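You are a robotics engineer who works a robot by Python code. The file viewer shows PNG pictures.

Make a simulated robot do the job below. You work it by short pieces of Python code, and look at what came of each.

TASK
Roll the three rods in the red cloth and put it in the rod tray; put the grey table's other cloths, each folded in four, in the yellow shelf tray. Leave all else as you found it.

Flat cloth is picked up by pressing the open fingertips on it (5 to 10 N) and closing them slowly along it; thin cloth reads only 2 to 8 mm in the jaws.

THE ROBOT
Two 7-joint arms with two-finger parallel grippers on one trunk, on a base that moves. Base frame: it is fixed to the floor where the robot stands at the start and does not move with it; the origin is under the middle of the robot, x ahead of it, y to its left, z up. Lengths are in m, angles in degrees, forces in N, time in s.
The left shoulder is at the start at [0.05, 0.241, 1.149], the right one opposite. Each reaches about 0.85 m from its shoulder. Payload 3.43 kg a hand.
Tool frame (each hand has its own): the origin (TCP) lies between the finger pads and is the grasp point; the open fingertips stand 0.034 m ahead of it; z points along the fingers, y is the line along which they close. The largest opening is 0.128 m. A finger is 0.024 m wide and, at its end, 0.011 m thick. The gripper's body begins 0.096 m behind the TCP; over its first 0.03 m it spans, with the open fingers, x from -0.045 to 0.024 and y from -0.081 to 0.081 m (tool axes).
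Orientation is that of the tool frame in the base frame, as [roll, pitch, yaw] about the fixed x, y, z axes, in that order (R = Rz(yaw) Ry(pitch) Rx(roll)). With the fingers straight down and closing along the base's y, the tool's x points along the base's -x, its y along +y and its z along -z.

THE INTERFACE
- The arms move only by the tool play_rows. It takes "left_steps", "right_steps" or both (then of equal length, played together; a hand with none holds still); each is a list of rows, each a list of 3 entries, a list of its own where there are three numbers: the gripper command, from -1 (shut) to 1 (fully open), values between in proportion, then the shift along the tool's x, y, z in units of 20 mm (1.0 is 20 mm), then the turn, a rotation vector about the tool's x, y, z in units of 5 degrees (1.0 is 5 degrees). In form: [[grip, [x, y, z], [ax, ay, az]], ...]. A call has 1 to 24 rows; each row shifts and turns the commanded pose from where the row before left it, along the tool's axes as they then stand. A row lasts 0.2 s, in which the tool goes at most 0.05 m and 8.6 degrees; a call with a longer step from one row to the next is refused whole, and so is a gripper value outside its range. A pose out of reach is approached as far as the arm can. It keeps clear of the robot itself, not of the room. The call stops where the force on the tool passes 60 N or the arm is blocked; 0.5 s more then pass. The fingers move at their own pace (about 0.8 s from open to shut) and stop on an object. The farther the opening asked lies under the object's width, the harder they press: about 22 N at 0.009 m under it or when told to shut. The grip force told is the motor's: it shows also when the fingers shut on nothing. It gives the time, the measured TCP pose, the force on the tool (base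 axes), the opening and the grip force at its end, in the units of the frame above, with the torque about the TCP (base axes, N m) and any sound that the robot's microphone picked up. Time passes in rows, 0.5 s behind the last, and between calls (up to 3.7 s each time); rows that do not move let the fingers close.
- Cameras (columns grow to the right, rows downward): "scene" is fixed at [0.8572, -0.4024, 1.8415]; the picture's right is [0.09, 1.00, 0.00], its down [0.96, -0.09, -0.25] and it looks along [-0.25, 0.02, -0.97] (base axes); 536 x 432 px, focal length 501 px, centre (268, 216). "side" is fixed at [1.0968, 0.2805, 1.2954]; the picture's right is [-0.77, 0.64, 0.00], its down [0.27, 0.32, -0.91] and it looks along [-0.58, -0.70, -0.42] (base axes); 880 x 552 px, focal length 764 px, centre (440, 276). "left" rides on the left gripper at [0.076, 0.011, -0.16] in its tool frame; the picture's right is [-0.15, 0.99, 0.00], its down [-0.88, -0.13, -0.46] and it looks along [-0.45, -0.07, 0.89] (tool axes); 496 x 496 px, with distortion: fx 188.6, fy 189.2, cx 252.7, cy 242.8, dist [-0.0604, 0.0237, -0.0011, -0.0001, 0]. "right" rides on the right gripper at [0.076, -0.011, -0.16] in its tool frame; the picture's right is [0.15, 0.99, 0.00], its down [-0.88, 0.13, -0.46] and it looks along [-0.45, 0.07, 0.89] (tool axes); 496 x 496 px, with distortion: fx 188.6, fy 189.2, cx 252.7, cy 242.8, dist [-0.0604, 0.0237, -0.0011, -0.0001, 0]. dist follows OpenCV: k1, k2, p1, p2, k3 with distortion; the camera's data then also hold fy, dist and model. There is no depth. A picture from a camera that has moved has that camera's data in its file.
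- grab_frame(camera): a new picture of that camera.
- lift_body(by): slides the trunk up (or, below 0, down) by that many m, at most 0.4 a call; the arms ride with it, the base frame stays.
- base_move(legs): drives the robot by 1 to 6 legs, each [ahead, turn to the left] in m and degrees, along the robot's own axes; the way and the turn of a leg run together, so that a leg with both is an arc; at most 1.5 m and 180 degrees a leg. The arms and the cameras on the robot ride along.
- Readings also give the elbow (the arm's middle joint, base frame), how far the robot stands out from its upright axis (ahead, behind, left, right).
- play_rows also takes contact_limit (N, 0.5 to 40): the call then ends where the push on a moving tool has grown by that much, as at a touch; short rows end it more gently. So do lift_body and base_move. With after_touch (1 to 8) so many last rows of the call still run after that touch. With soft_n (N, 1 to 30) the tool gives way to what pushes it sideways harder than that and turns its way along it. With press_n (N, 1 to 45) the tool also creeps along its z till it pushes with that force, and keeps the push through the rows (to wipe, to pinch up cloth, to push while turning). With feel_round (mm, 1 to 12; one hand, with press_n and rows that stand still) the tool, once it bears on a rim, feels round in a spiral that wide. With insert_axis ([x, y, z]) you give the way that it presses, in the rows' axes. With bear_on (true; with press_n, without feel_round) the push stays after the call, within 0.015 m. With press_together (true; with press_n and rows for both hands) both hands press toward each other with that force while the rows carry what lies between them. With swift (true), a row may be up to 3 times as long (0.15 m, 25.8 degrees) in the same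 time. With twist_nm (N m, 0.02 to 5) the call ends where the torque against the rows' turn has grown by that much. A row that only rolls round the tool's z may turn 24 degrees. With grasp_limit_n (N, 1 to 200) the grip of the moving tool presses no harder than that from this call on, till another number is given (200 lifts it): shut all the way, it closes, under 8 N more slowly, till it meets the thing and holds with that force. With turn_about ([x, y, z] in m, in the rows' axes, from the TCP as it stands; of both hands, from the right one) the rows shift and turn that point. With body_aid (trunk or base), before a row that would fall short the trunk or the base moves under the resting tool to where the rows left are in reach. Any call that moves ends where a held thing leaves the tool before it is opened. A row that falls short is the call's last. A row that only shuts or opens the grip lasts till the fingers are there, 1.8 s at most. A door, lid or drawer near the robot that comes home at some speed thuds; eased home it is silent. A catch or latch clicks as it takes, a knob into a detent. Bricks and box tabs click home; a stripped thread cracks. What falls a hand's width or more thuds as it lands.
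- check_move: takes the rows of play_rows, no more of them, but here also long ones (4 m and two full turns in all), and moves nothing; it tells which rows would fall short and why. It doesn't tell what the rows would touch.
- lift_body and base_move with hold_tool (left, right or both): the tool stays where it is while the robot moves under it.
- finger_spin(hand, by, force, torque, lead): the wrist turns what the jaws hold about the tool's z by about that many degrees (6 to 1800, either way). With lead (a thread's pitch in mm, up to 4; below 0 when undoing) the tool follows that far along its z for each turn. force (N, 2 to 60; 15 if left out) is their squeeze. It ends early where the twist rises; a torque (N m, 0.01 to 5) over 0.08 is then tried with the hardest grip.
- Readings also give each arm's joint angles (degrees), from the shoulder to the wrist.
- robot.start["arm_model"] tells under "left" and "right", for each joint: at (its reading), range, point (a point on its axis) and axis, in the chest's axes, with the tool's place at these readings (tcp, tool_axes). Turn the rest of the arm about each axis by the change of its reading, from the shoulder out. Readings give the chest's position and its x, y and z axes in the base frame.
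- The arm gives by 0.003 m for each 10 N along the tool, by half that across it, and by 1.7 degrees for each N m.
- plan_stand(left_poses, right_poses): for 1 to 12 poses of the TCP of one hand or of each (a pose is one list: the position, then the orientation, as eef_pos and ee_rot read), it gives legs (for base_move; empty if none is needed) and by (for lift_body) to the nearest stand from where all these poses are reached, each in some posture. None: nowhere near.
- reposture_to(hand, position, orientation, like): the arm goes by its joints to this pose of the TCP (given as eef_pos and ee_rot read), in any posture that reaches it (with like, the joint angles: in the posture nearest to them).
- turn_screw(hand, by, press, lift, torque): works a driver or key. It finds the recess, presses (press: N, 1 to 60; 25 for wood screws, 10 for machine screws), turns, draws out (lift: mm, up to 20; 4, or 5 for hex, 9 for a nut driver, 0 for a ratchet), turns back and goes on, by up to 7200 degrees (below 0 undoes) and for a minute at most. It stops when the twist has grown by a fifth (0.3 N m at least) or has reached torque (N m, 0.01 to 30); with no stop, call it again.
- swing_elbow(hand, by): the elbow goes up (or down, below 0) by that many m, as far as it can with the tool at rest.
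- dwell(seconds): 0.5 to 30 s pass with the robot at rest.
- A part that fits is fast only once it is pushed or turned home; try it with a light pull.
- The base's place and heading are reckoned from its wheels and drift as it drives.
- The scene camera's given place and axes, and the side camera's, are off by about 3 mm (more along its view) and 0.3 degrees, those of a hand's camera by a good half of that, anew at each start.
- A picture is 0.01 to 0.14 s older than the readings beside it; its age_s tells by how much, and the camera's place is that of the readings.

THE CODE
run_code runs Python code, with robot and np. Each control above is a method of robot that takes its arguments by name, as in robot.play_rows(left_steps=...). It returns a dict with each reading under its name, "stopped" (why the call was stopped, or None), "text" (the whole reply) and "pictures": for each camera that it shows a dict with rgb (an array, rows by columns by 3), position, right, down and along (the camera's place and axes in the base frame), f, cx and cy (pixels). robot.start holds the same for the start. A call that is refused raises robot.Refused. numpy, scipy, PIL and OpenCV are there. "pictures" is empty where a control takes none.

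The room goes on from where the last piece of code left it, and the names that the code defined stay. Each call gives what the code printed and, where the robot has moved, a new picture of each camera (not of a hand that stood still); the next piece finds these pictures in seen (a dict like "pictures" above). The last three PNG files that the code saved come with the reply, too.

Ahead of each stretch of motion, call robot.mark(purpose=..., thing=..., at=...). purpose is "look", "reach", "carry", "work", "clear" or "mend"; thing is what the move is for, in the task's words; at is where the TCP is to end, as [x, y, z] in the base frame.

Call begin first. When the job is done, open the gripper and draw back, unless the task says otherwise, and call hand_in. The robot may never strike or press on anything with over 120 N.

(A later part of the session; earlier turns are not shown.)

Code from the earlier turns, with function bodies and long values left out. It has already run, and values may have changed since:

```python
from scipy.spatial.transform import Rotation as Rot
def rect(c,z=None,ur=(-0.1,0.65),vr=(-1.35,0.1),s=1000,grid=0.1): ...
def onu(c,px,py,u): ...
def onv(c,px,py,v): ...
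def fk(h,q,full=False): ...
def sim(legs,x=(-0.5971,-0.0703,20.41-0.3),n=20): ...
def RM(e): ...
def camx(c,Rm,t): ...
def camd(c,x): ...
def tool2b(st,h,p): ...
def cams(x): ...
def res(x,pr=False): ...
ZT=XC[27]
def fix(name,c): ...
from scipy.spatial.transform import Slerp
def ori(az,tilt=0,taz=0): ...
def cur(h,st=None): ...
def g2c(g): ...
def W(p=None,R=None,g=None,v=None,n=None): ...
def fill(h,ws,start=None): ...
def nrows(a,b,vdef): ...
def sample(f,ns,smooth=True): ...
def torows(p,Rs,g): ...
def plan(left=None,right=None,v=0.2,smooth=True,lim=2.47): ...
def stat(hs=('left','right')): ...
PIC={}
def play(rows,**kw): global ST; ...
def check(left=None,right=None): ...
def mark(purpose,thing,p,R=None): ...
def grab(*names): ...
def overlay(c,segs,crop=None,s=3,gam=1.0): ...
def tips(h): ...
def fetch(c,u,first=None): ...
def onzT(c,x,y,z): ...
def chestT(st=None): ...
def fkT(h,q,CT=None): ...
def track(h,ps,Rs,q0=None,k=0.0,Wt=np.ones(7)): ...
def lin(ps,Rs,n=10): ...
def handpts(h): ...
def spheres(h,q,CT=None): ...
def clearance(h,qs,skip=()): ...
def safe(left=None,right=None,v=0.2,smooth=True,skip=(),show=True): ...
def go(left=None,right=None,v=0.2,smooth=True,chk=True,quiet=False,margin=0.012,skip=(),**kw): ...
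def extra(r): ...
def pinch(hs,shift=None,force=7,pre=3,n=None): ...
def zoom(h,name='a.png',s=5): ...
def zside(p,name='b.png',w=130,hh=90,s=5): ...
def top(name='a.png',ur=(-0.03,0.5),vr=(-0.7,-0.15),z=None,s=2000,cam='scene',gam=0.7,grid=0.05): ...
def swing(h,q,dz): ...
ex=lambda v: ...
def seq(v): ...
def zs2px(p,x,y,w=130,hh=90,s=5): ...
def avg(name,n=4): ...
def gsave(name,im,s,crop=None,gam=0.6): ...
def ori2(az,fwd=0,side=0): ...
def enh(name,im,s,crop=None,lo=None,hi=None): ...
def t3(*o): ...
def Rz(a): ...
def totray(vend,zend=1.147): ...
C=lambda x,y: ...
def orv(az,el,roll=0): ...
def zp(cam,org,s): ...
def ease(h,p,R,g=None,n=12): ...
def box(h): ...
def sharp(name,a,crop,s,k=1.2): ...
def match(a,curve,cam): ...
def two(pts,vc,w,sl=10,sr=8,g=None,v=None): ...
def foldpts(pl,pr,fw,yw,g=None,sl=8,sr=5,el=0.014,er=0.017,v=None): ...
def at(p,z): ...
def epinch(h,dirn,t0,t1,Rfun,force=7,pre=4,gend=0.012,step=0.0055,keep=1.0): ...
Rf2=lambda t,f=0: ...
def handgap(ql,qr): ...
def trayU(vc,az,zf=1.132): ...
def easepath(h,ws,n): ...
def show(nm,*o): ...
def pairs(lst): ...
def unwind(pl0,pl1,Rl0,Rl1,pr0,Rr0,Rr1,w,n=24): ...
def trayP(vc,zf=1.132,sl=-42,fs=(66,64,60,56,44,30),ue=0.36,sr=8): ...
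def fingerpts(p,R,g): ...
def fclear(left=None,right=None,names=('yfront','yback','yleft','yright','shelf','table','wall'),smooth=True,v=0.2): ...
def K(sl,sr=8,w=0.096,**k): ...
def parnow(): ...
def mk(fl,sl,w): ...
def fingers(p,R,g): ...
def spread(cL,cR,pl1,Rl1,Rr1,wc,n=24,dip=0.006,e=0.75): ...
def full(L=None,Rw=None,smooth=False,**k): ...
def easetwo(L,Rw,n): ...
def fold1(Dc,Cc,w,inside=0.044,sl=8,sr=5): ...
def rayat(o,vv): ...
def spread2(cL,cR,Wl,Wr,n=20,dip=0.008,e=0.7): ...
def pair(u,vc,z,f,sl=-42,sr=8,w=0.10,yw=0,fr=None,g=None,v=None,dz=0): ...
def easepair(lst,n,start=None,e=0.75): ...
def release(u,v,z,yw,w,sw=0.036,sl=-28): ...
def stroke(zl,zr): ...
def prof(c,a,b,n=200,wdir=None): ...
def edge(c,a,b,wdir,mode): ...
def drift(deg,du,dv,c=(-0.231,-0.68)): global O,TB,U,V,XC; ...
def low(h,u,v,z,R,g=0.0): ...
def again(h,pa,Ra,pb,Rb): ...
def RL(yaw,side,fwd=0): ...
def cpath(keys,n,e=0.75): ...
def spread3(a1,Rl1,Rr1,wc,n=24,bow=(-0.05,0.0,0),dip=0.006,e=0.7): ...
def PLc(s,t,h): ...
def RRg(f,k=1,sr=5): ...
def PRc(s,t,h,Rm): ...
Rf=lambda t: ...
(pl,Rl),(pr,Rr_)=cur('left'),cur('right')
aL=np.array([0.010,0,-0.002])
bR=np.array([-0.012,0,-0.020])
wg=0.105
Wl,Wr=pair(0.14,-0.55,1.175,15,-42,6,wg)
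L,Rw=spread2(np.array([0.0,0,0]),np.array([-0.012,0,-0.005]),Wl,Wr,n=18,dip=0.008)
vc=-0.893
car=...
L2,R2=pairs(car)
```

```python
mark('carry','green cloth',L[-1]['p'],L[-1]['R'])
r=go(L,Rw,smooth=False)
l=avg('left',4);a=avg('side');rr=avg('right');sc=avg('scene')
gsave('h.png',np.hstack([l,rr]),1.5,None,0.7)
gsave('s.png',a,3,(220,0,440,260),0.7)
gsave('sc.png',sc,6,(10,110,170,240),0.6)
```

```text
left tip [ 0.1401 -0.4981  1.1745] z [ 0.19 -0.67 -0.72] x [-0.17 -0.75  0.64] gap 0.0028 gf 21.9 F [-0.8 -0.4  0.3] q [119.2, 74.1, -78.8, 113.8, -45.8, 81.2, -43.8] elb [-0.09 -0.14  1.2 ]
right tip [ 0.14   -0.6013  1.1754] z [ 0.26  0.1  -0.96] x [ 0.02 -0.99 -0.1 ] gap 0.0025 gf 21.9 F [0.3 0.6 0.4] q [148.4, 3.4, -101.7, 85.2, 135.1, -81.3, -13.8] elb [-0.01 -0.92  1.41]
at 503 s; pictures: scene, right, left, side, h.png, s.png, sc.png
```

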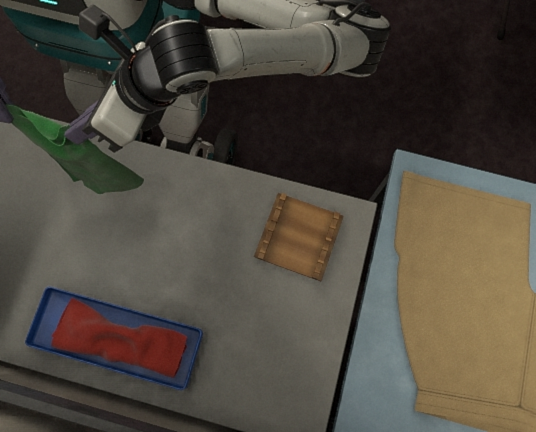

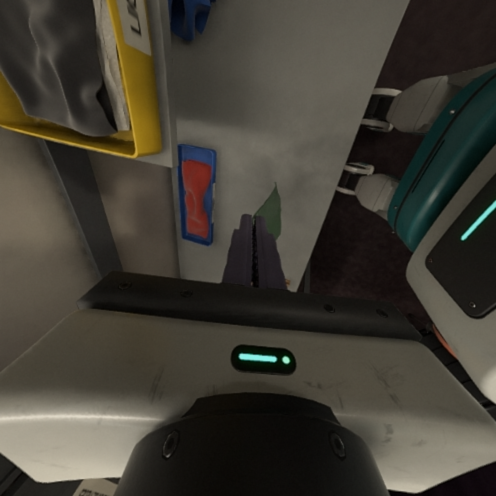

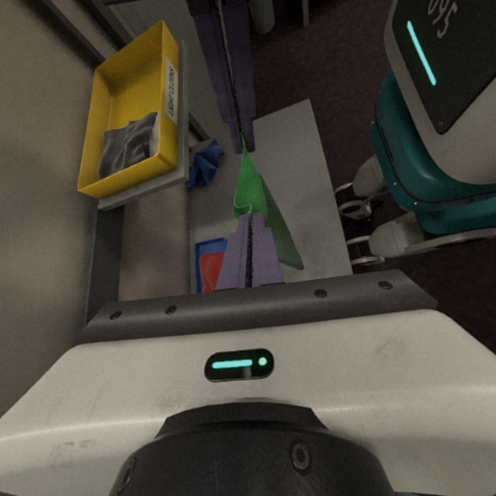

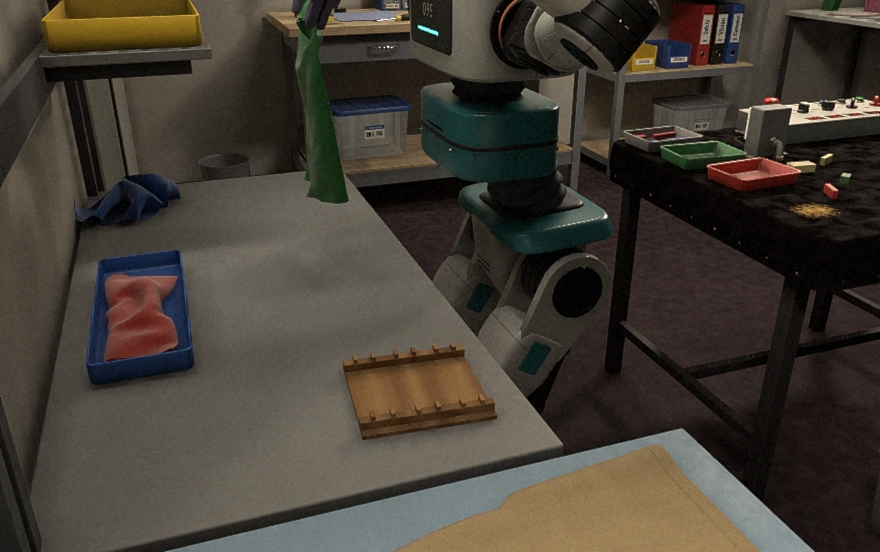

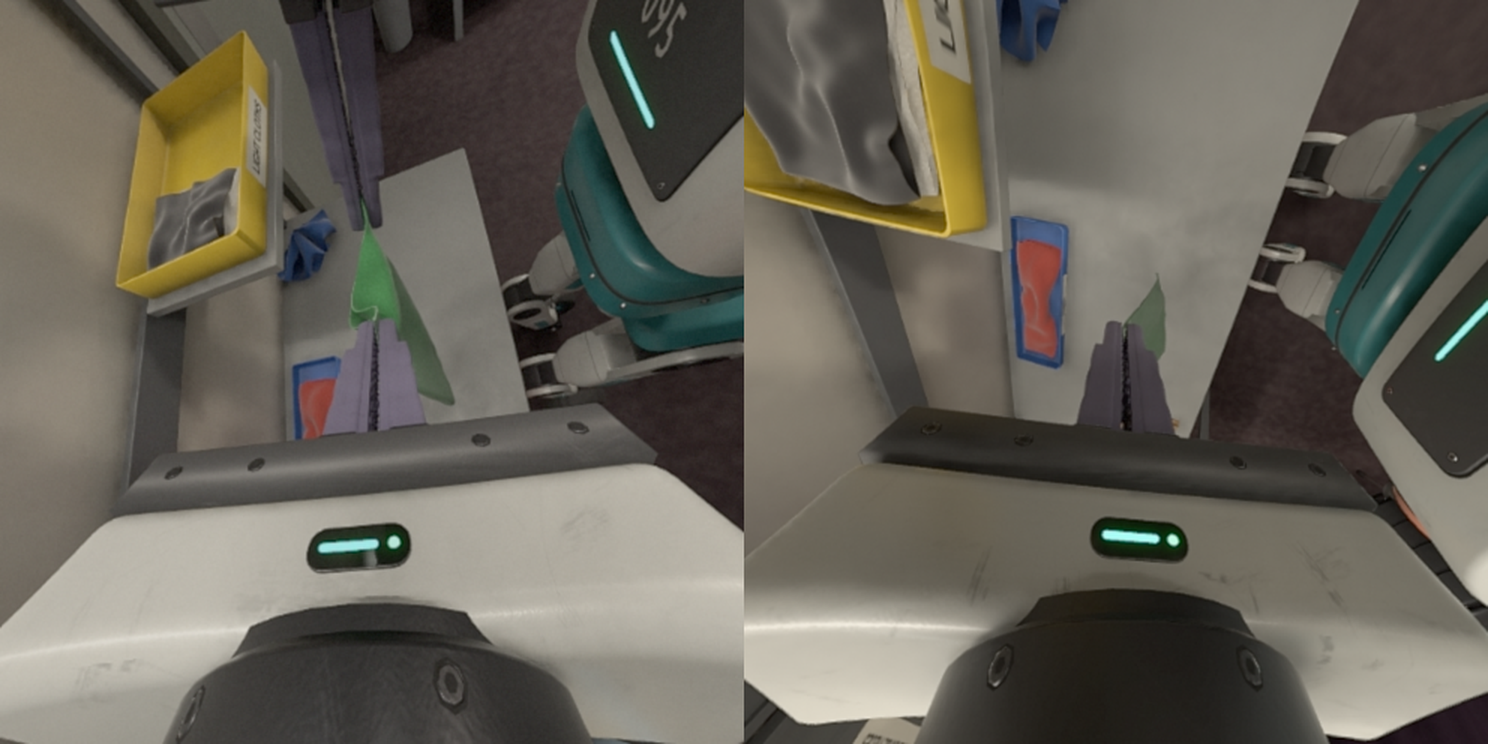

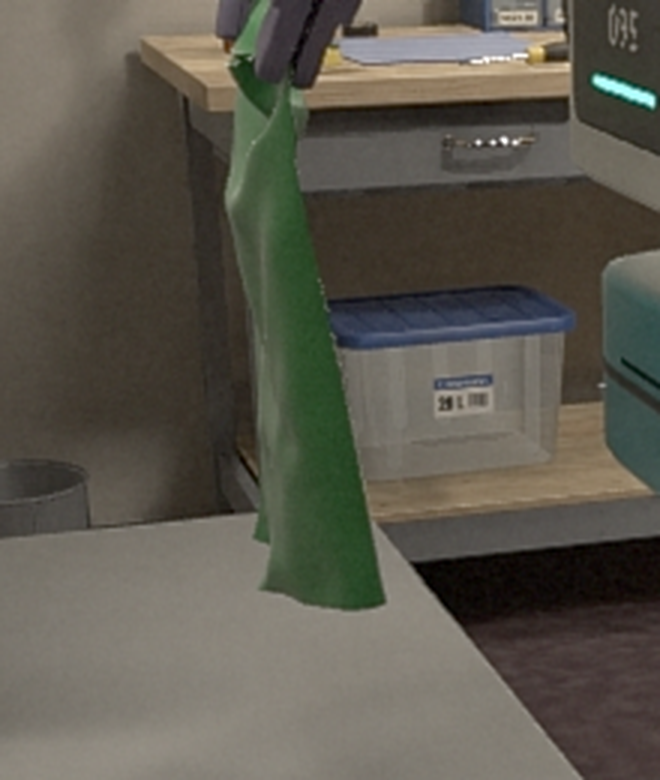

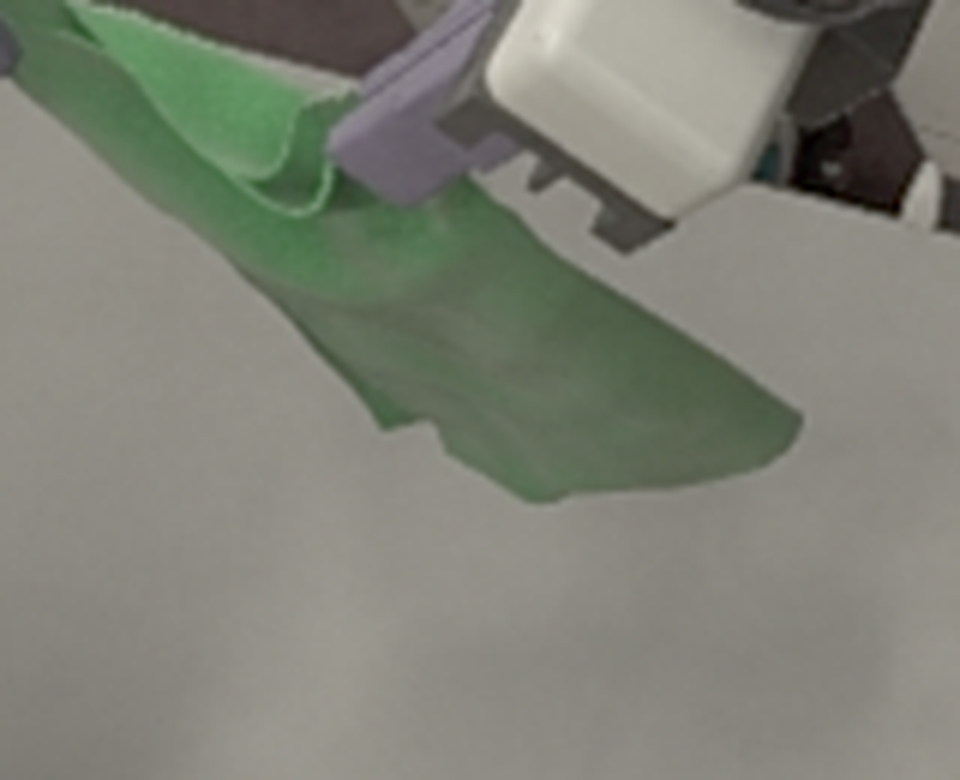

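```python
Sc=zp('scene',(10,110),6);Sd=zp('side',(220,0),3)
print('spine foot',t3(Sc(803,418),Sd(386,603)),t3(Sc(803,418),Sd(386,603),('left',303,269)))
print('far open corner',t3(Sc(385,430),Sd(254,540)))
print('mid foot',t3(Sc(540,502),Sd(260,590)))
print('near corner?',match(('right',276,181),[(0,40),(385,430),(430,420),(450,455)],Sc),match(('right',276,181),[(254,540),(270,545),(330,560),(360,560)],Sd))
l=avg('left',8)
gsave('t.png',rect(PIC['left'],z=1.131,ur=(0.26,0.52),vr=(-1.02,-0.62),s=2500,grid=0.05),1,None,0.7)
gsave('l.png',l,8,(215,125,315,280),0.7)
```

```text
spine foot (array([ 0.1162, -0.4605,  0.9279]), np.float64(0.0006)) (array([ 0.1156, -0.4631,  0.9264]), np.float64(0.0021))
far open corner (array([ 0.1561, -0.5893,  0.9256]), np.float64(0.0006))
mid foot (array([ 0.1634, -0.5373,  0.9154]), np.float64(0.0003))
near corner? (array([ 0.154 , -0.5923,  0.9192]), np.float64(0.0002), array([385., 430.])) (array([ 0.1536, -0.5932,  0.9233]), np.float64(0.0002), array([258., 541.]))
at 503 s; pictures: t.png, l.png
```

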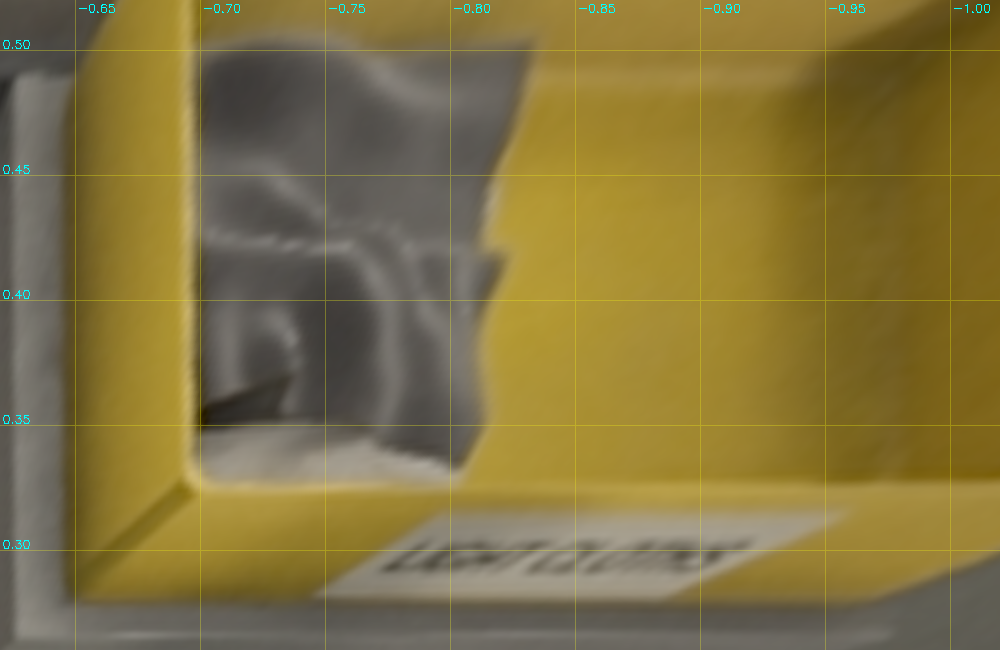

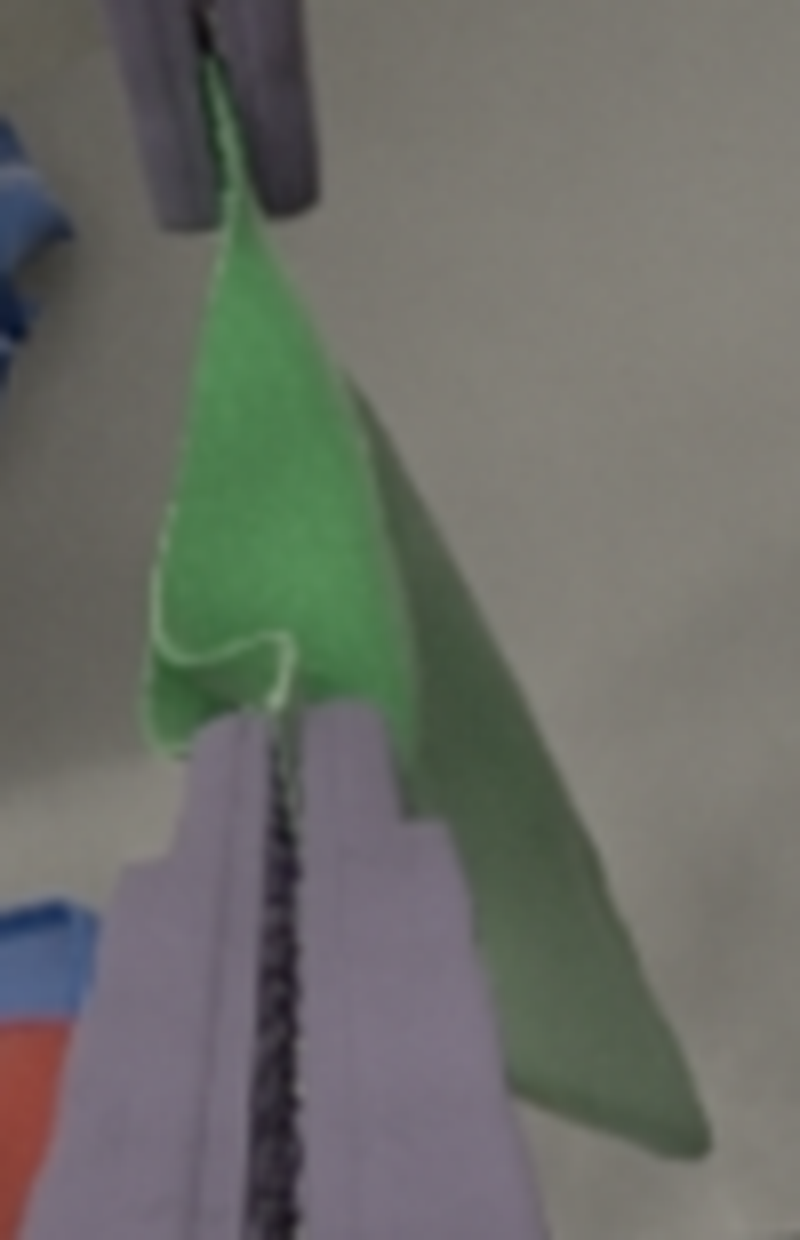

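```python
vc=-0.897;wg=0.108
car=[(0.155,-0.69,1.29,28,K(-42,6,wg,dz=0.005)),(0.185,-0.82,1.415,47,K(-42,5,wg,dz=0.01)),(0.245,vc+0.008,1.458,56,K(-42,4,wg,dz=0.012)),(0.308,vc,1.447,58,K(-42,4,wg,dz=0.012))]
L,Rw=easepair(car,24)
full(L,Rw)
mark('carry','green cloth',L[-1]['p'],L[-1]['R'])
r=go(L,Rw,smooth=False)
l=avg('left',4);rr=avg('right')
gsave('h.png',np.hstack([l,rr]),1.6,None,0.7)
```

```text
left 24 rows; end q [135.   3. -77.  56. -79.  60. -46.] elbow [ 0.04 -0.44  1.37] {}
right 24 rows; end q [150.  41. -90.  72.  94. -90. -59.] elbow [-0.05 -1.11  1.36] {}
24 rows: every row is in reach
handgap 0.123
left tip [ 0.3059 -0.8442  1.4421] z [ 0.63 -0.67 -0.39] x [-0.57 -0.74  0.35] gap 0.0025 gf 22.2 F [ 0.4 -0.7  2.4] q [136.4, 3.4, -80.3, 56.5, -75.4, 58.8, -46.3] elb [ 0.03 -0.44  1.38]
right tip [ 0.3096 -0.9499  1.4528] z [ 0.85  0.07 -0.53] x [ 0.06 -1.   -0.04] gap 0.0025 gf 21.8 F [-0.6  0.4  0.2] q [150.3, 40.8, -91.2, 71.6, 95.0, -88.8, -59.2] elb [-0.06 -1.11  1.37]
at 509 s; pictures: scene, right, left, side, h.png
```

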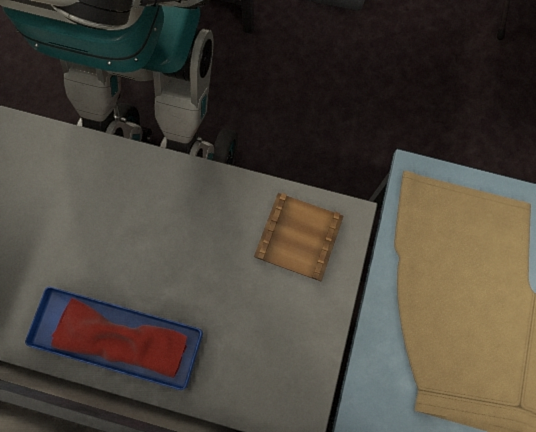

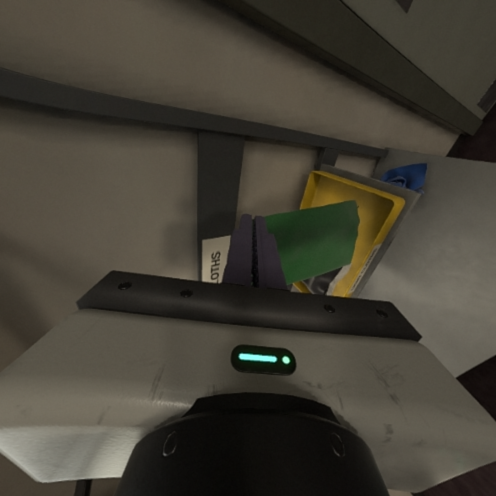

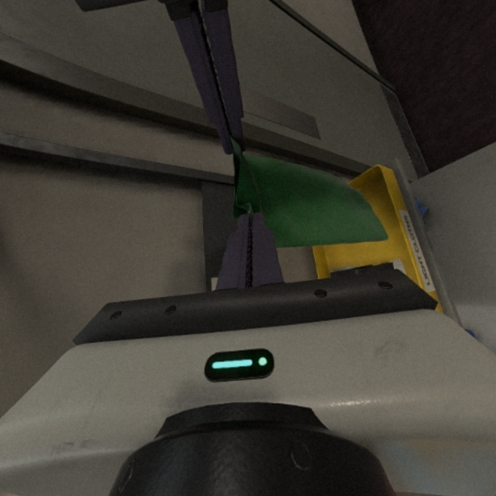

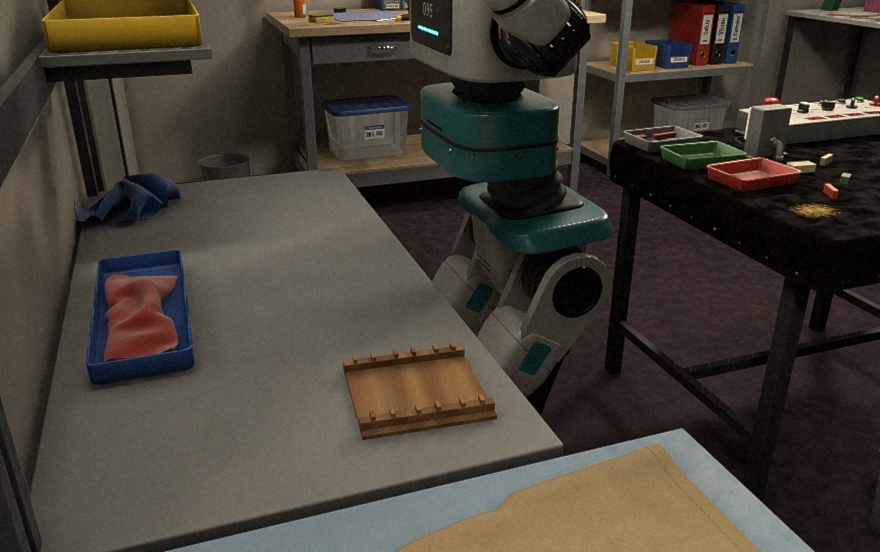

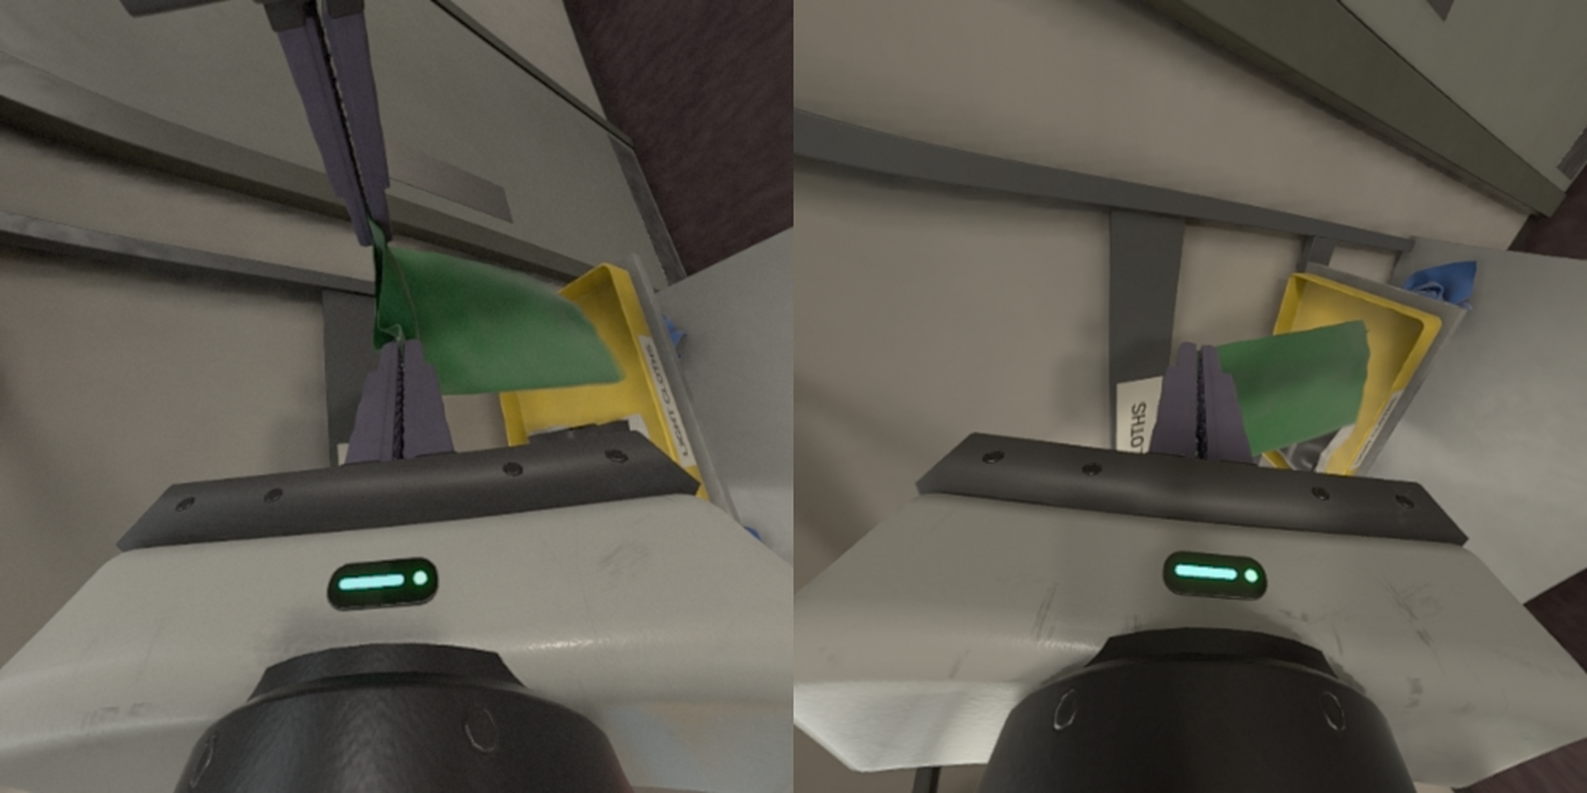

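```python
l=avg('left',6);rr=avg('right',6)
gsave('l.png',l,6,(300,150,440,290),0.6)
gsave('r.png',rr,6,(280,160,420,300),0.6)
```

```text
at 509 s; pictures: l.png, r.png
```

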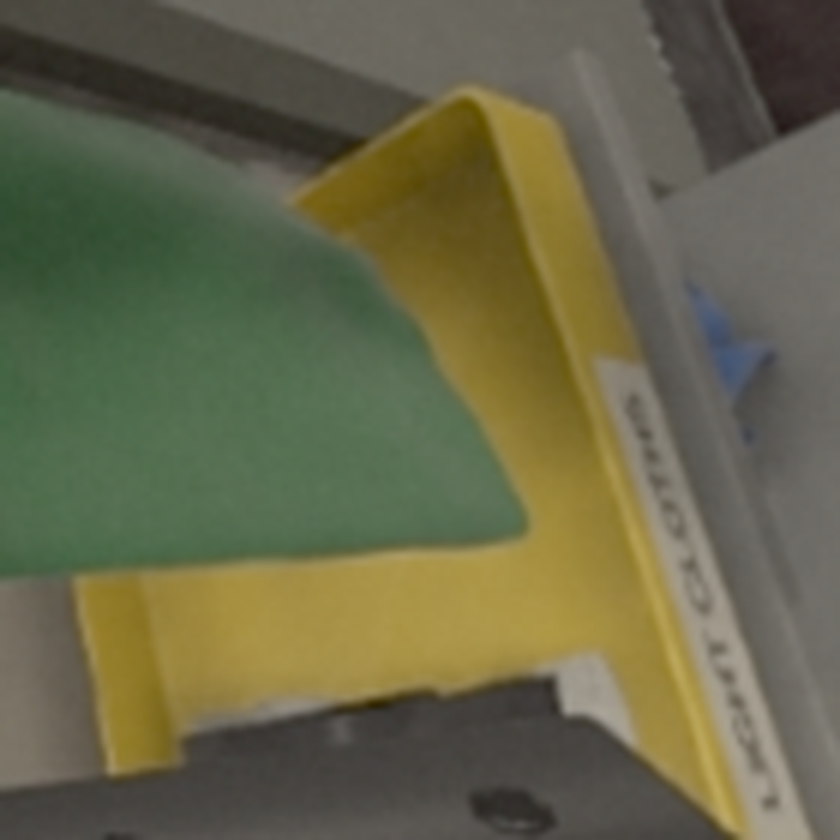

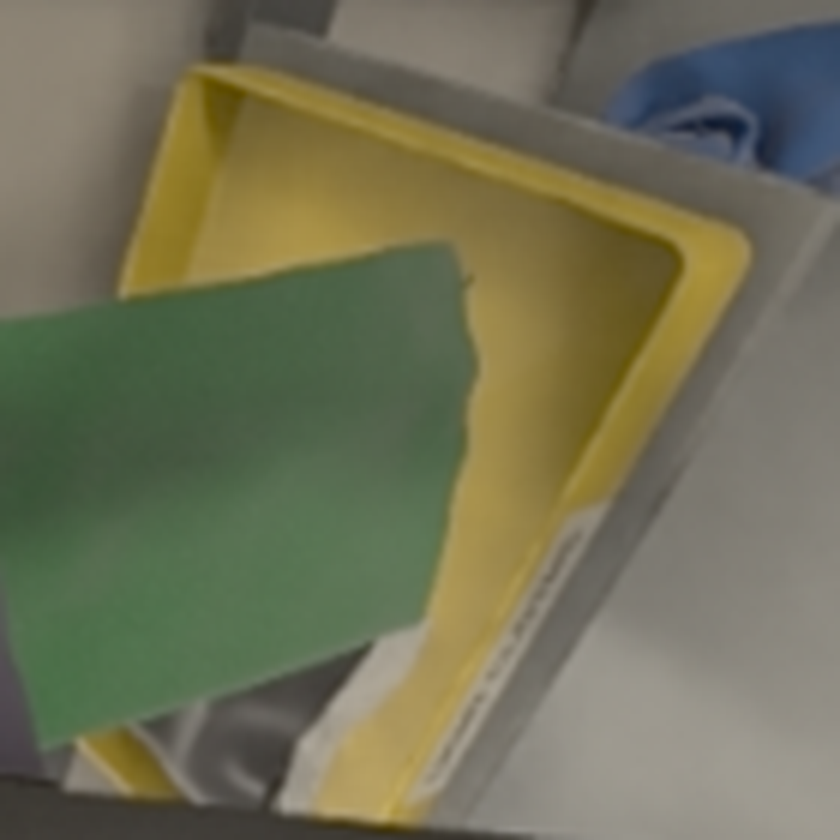

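```python
Lf=zp('left',(300,150),6);Rc=zp('right',(280,160),6)
print('spine foot',t3(Lf(527,535),Rc(425,620)))
print('open corner',match(Rc(452,240),[(300,210),(365,255),(420,325),(470,420)],Lf))
print('mid',match(Rc(478,368),[(365,255),(420,325),(470,420)],Lf))
print('tray front right rim',t3(Lf(475,92),Rc(688,245)))
for nm,q in (('rim FR',(688,245)),('rim BR',(185,72))): print(nm,onzT(PIC['right'],*Rc(*q)[1:],ZT+0.3715))
for nm,q in (('floor BR',(243,95)),): print(nm,onzT(PIC['right'],*Rc(*q)[1:],ZT+0.3315))
for nm,q in (('white FR',(600,652)),('white BR',(185,728))): print(nm,onzT(PIC['left'],*Lf(*q)[1:],ZT+0.337))
print(ZT)
```

```text
spine foot (array([ 0.2987, -0.8332,  1.1904]), np.float64(0.0014))
open corner (array([ 0.3385, -0.9573,  1.1961]), np.float64(0.0032), array([300., 210.]))
mid (array([ 0.3155, -0.9241,  1.1986]), np.float64(0.0001), array([375., 268.]))
tray front right rim (array([ 0.2869, -0.9746,  1.1686]), np.float64(0.0007))
rim FR [ 0.2879 -0.9744  1.168 ]
rim BR [ 0.4932 -0.9724  1.168 ]
floor BR [ 0.4919 -0.9644  1.128 ]
white FR [ 0.3168 -0.8022  1.1335]
white BR [ 0.4815 -0.8052  1.1335]
0.7965240996716084
at 509 s; pictures: none, as the robot has not moved
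```

```python
vc=-0.887
lay=[(0.303,vc-0.002,1.41,58,K(-42,4,wg,dz=0.010,yw=-11)),(0.310,vc,1.389,58,K(-42,4,wg,dz=0.009,yw=-13)),(0.336,vc,1.365,57,K(-42,4,wg,dz=0.009,yw=-11)),(0.377,vc+0.001,1.327,55,K(-42,4,wg,dz=0.008,yw=-7)),(0.417,vc+0.002,1.286,52,K(-42,4,wg,dz=0.007,yw=-3)),(0.446,vc+0.002,1.249,48,K(-42,4,wg,dz=0.006,yw=-1))]
L,Rw=easepair(lay,22)
full(L,Rw);fclear(L,Rw,smooth=False)
mark('work','green cloth',L[-1]['p'],L[-1]['R'])
r=go(L,Rw,smooth=False)
l=avg('left',4);rr=avg('right')
gsave('h.png',np.hstack([l[60:330,150:470],rr[60:330,150:470]]),2.4,None,0.6)
gsave('t.png',np.hstack([rect(PIC[c],z=ZT+0.337,ur=(0.26,0.52),vr=(-1.0,-0.76),s=3000,grid=0.05) for c in ('left','right')]),1,None,0.6)
```

```text
left 22 rows; end q [113.   2. -83.  48. -75.  50. -61.] elbow [ 0.1  -0.45  1.27] {'rail2': (0.05, 21, 'hand')}
right 22 rows; end q [123.  41. -89.  74.  84. -77. -55.] elbow [ 0.03 -1.11  1.29] {}
22 rows: every row is in reach
handgap 0.122
fingers {'left': {}, 'right': {}}
left tip [ 0.4475 -0.8307  1.2468] z [ 0.55 -0.68 -0.5 ] x [-0.51 -0.74  0.45] gap 0.0025 gf 21.9 F [-0.7 -0.2  1.9] q [112.6, 1.7, -83.2, 48.1, -75.9, 49.9, -60.6] elb [ 0.1  -0.45  1.27]
right tip [ 0.4454 -0.9399  1.252 ] z [ 0.74  0.05 -0.67] x [ 0.03 -1.   -0.04] gap 0.0025 gf 21.9 F [-0.8  0.6  0.2] q [129.8, 39.9, -100.6, 74.1, 90.6, -71.6, -55.0] elb [ 0.02 -1.1   1.31]
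at 514 s; pictures: scene, right, left, side, h.png, t.png
```

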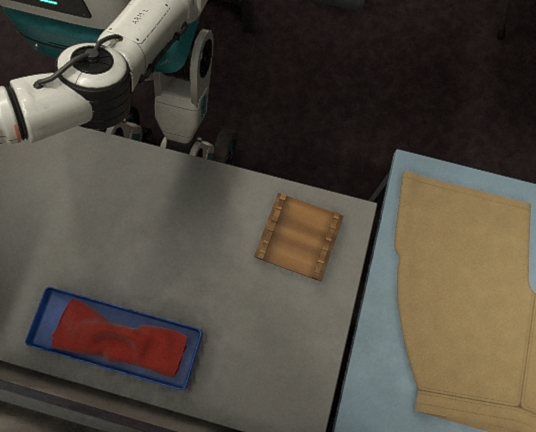

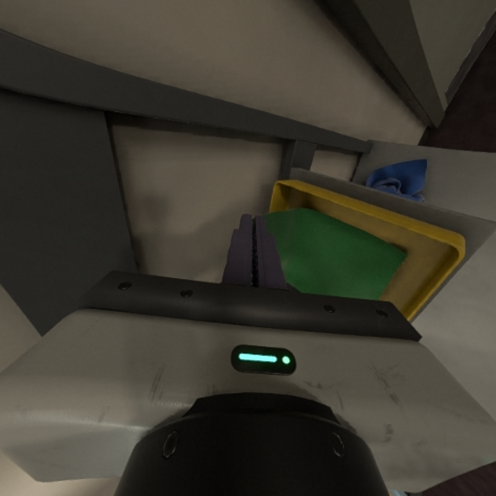

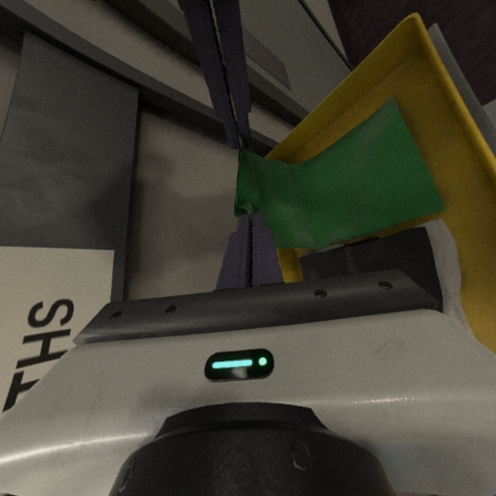

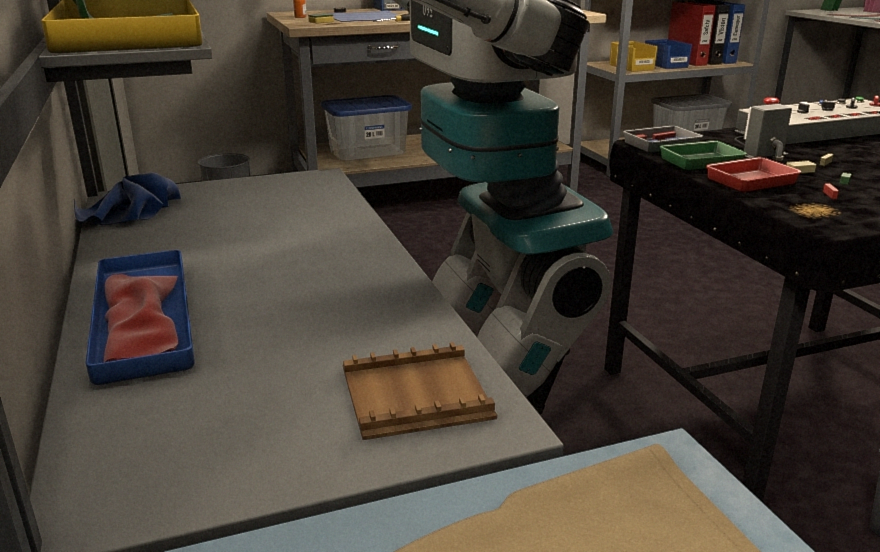

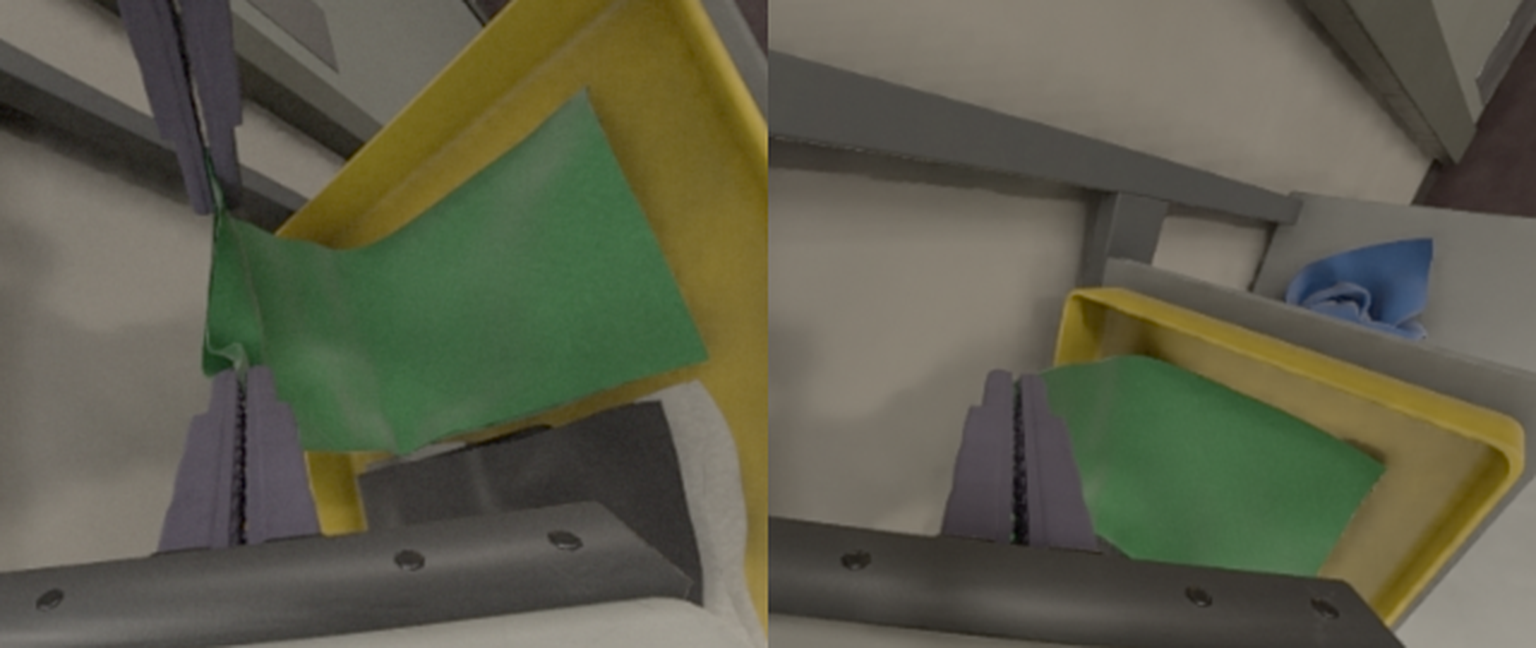

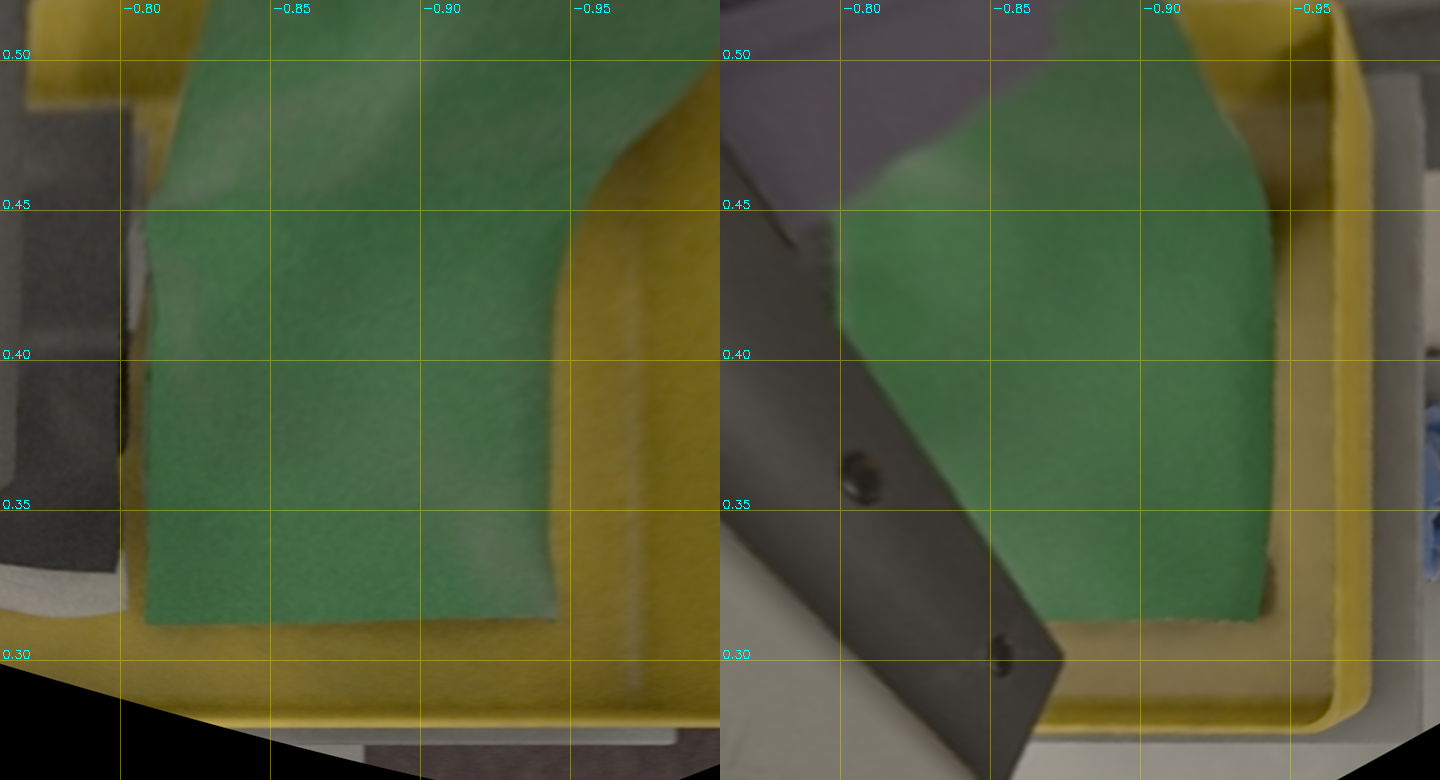

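```python
cL=np.array([-0.012,0,0]);cR=np.array([-0.012,0,0])
Rl0=cur('left')[1];RLe=RL(34,-45);slL=Slerp([0,1],Rot.from_matrix([Rl0,RLe]))
keys=[]
for (ur,zr,f,vr_),(ul,zl_,a,vl_) in zip([(0.428,1.245,46,-0.937),(0.398,1.232,42,-0.934),(0.368,1.206,38,-0.932),(0.35,1.178,33,-0.931),(0.343,1.151,29,-0.931)],
      [(0.433,1.238,0.15,-0.819),(0.399,1.227,0.42,-0.816),(0.367,1.204,0.7,-0.813),(0.347,1.18,0.9,-0.812),(0.338,1.157,1.0,-0.812)]):
    Rm=ori2(-90,f,4);keys.append(((ul,vl_,zl_),slL(a).as_matrix(),np.array([ur,vr_,zr])+Rm@cR,Rm))
L,Rw=cpath(keys,16)
full(L,Rw);fclear(L,Rw,smooth=False);print(L[-1]['p'],Rw[-1]['p'])
pl,pr=L[-1]['p'],Rw[-1]['p']
Rrel=[W(None,None,0.02,n=1),W(pr+[-0.004,0,-0.001],ori2(-90,25,4),0.02,n=2),W(pr+[-0.016,-0.001,-0.005],ori2(-90,16,4),0.02,n=3),W(pr+[-0.025,-0.002,-0.007],ori2(-90,8,4),0.02,n=3),W(pr+[-0.026,-0.002,0.02],ori2(-90,10,4),0.02,n=2),W(pr+[-0.035,0,0.065],ori2(-90,18,4),0.024,n=3)]
Lrel=[W(pl+[0,0,0.003],None,0.014,n=1),W(pl+[-0.003,0.004,0.004],None,0.014,n=2),W(pl+[-0.009,0.014,0.007],None,0.014,n=3),W(pl+[-0.012,0.024,0.015],None,0.014,n=3),W(pl+[-0.018,0.034,0.04],None,0.016,n=2),W(pl+[-0.035,0.05,0.08],None,0.02,n=3)]
safe(L+Lrel,Rw+Rrel,smooth=False);fclear(L+Lrel,Rw+Rrel,smooth=False);t=check([L[7],L[-1]]+Lrel,[Rw[7],Rw[-1]]+Rrel)
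for w in Rrel[1:4]: X=fingerpts(w['p'],w['R'],0.02);print('R lowest',X[:,2].min().round(4))
for w in Lrel[:4]: X=fingerpts(w['p'],RLe,0.014);print('L lowest',X[X[:,2].argmin()].round(4))
```

```text
corner distances [0.107 0.107 0.107 0.106 0.106 0.106 0.106 0.107 0.107 0.107 0.107 0.107 0.107 0.107 0.107 0.107]
left 16 rows; end q [114.  11. -86.  78. -80.  59. -75.] elbow [ 0.1  -0.39  1.28] {'yfront': (0.023, 15, 'hand'), 'yleft': (0.038, 15, 'hand'), 'rail2': (0.053, 0, 'hand')}
right 16 rows; end q [124.  48. -94.  90.  96. -87. -48.] elbow [ 0.01 -1.14  1.27] {}
16 rows: every row is in reach
handgap 0.089
fingers {'left': {'yfront': (0.0082, 16), 'shelf': (0.0222, 16)}, 'right': {'yright': (0.0236, 16), 'yfront': (0.0218, 16), 'shelf': (0.0179, 16)}}
[ 0.3281 -0.8187  1.157 ] [ 0.343 -0.931  1.151]
left 30 rows; end q [120.  18. -80.  80. -73.  68. -76.] elbow [ 0.08 -0.36  1.31] {'yfront': (0.023, 15, 'hand'), 'yleft': (0.038, 21, 'hand'), 'rail2': (0.053, 0, 'hand')}
right 30 rows; end q [ 126.   39.  -86.   72.  102. -107.  -54.] elbow [ 0.03 -1.1   1.3 ] {}
fingers {'left': {'yfront': (0.0, 22), 'shelf': (0.0203, 17)}, 'right': {'yright': (0.0217, 25), 'yfront': (0.0016, 24), 'shelf': (0.0124, 22)}}
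every row is in reach
R lowest 1.1404
R lowest 1.1394
R lowest 1.1402
L lowest [ 0.3309 -0.8014  1.1473]
L lowest [ 0.3279 -0.7974  1.1483]
L lowest [ 0.3219 -0.7874  1.1513]
L lowest [ 0.3189 -0.7774  1.1593]
at 514 s; pictures: scene, side
```

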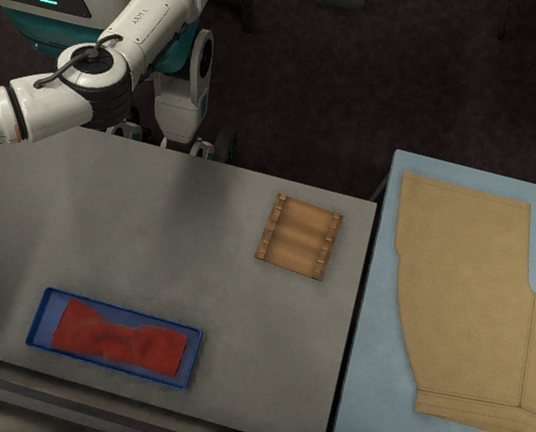

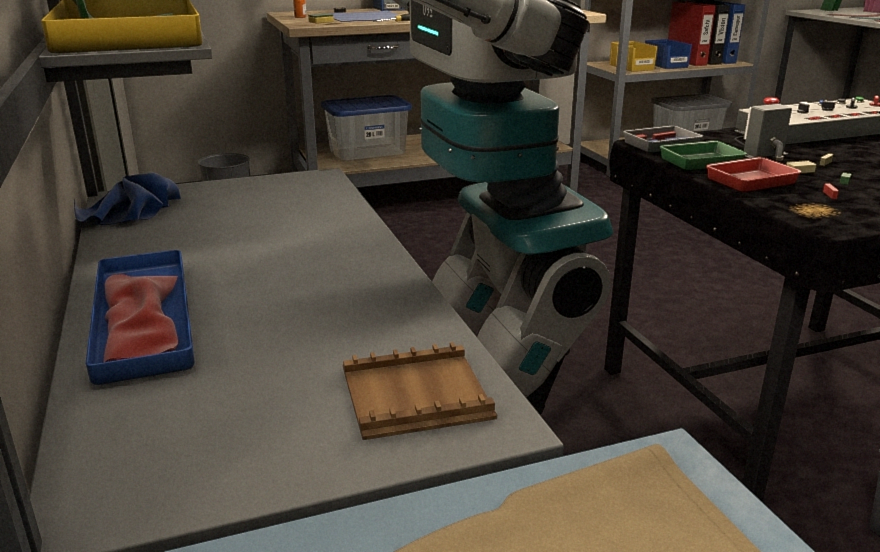

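```python
RLe=RL(22,-45);slL=Slerp([0,1],Rot.from_matrix([Rl0,RLe]))
keys=[]
for (ur,zr,f,vr_),(ul,zl_,a,vl_) in zip([(0.428,1.245,46,-0.937),(0.398,1.232,42,-0.934),(0.368,1.206,38,-0.932),(0.35,1.178,33,-0.931),(0.343,1.151,29,-0.931)],
      [(0.433,1.238,0.15,-0.819),(0.399,1.227,0.42,-0.816),(0.367,1.204,0.7,-0.814),(0.348,1.18,0.9,-0.813),(0.34,1.157,1.0,-0.813)]):
    Rm=ori2(-90,f,4);keys.append(((ul,vl_,zl_),slL(a).as_matrix(),np.array([ur,vr_,zr])+Rm@cR,Rm))
L,Rw=cpath(keys,16)
full(L,Rw);fclear(L,Rw,smooth=False);print(L[-1]['p'],Rw[-1]['p'])
pl,pr=L[-1]['p'],Rw[-1]['p']
Rrel=[W(None,None,0.02,n=1),W(pr+[-0.004,0,-0.0005],ori2(-90,24,4),0.02,n=2),W(pr+[-0.015,-0.001,-0.0045],ori2(-90,14,4),0.02,n=3),W(pr+[-0.023,-0.002,-0.007],ori2(-90,6,4),0.02,n=3),W(pr+[-0.022,-0.002,0.022],ori2(-90,9,4),0.02,n=2),W(pr+[-0.03,0,0.065],ori2(-90,18,4),0.024,n=3)]
Lrel=[W(pl+[0,0,0.003],None,0.014,n=1),W(pl+[-0.001,0.004,0.004],None,0.014,n=2),W(pl+[-0.004,0.014,0.008],None,0.014,n=3),W(pl+[-0.005,0.024,0.016],None,0.014,n=3),W(pl+[-0.01,0.034,0.042],None,0.016,n=2),W(pl+[-0.028,0.05,0.08],None,0.02,n=3)]
o=safe(L+Lrel,Rw+Rrel,smooth=False);f=fclear(L+Lrel,Rw+Rrel,smooth=False);t=check([L[7],L[-1]]+Lrel,[Rw[7],Rw[-1]]+Rrel)
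assert min(f[h]['yfront'][0] for h in f)>0.003 and min(v[0] for h in o for v in o[h].values())>0.012
mark('work','green cloth',L[-1]['p'],L[-1]['R'])
r=go(L,Rw,smooth=False)
l=avg('left',4);rr=avg('right')
gsave('h.png',np.hstack([l[40:330,110:430],rr[40:330,110:430]]),2.4,None,0.6)
gsave('t.png',np.hstack([rect(PIC[c],z=ZT+0.340,ur=(0.26,0.52),vr=(-1.0,-0.76),s=3000,grid=0.05) for c in ('left','right')]),1,None,0.6)
```

```text
corner distances [0.107 0.107 0.107 0.106 0.106 0.106 0.106 0.106 0.106 0.106 0.106 0.106 0.106 0.106 0.106 0.106]
left 16 rows; end q [108.  11. -80.  70. -73.  63. -96.] elbow [ 0.11 -0.4   1.25] {'yfront': (0.02, 15, 'hand'), 'yleft': (0.026, 15, 'hand'), 'rail2': (0.052, 0, 'hand')}
right 16 rows; end q [124.  48. -94.  90.  96. -87. -48.] elbow [ 0.01 -1.14  1.27] {}
16 rows: every row is in reach
handgap 0.098
fingers {'left': {'yfront': (0.0151, 16), 'shelf': (0.0222, 16)}, 'right': {'yright': (0.0236, 16), 'yfront': (0.0218, 16), 'shelf': (0.0179, 16)}}
[ 0.3289 -0.8175  1.157 ] [ 0.343 -0.931  1.151]
left 30 rows; end q [115.  17. -75.  72. -68.  73. -95.] elbow [ 0.09 -0.37  1.28] {'yfront': (0.02, 15, 'hand'), 'yleft': (0.026, 15, 'hand'), 'rail2': (0.052, 0, 'hand')}
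right 30 rows; end q [ 126.   38.  -86.   71.  102. -107.  -54.] elbow [ 0.03 -1.09  1.3 ] {}
fingers {'left': {'yfront': (0.0107, 22), 'shelf': (0.0203, 17)}, 'right': {'yright': (0.0218, 25), 'yfront': (0.004, 25), 'shelf': (0.0131, 17)}}
every row is in reach
left tip [ 0.3281 -0.8171  1.1566] z [ 0.26 -0.65 -0.71] x [-0.93 -0.37  0.  ] gap 0.0025 gf 21.9 F [-1.   0.9  0.6] q [109.2, 11.0, -81.8, 70.2, -71.1, 62.5, -96.1] elb [ 0.11 -0.4   1.25]
right tip [ 0.3435 -0.9303  1.1511] z [ 0.49  0.08 -0.87] x [ 0.03 -1.   -0.07] gap 0.0025 gf 22.1 F [-0.6 -0.8  0.8] q [129.2, 47.9, -101.7, 90.5, 99.8, -82.9, -48.2] elb [-0.   -1.14  1.29]
at 518 s; pictures: scene, right, left, side, h.png, t.png
```

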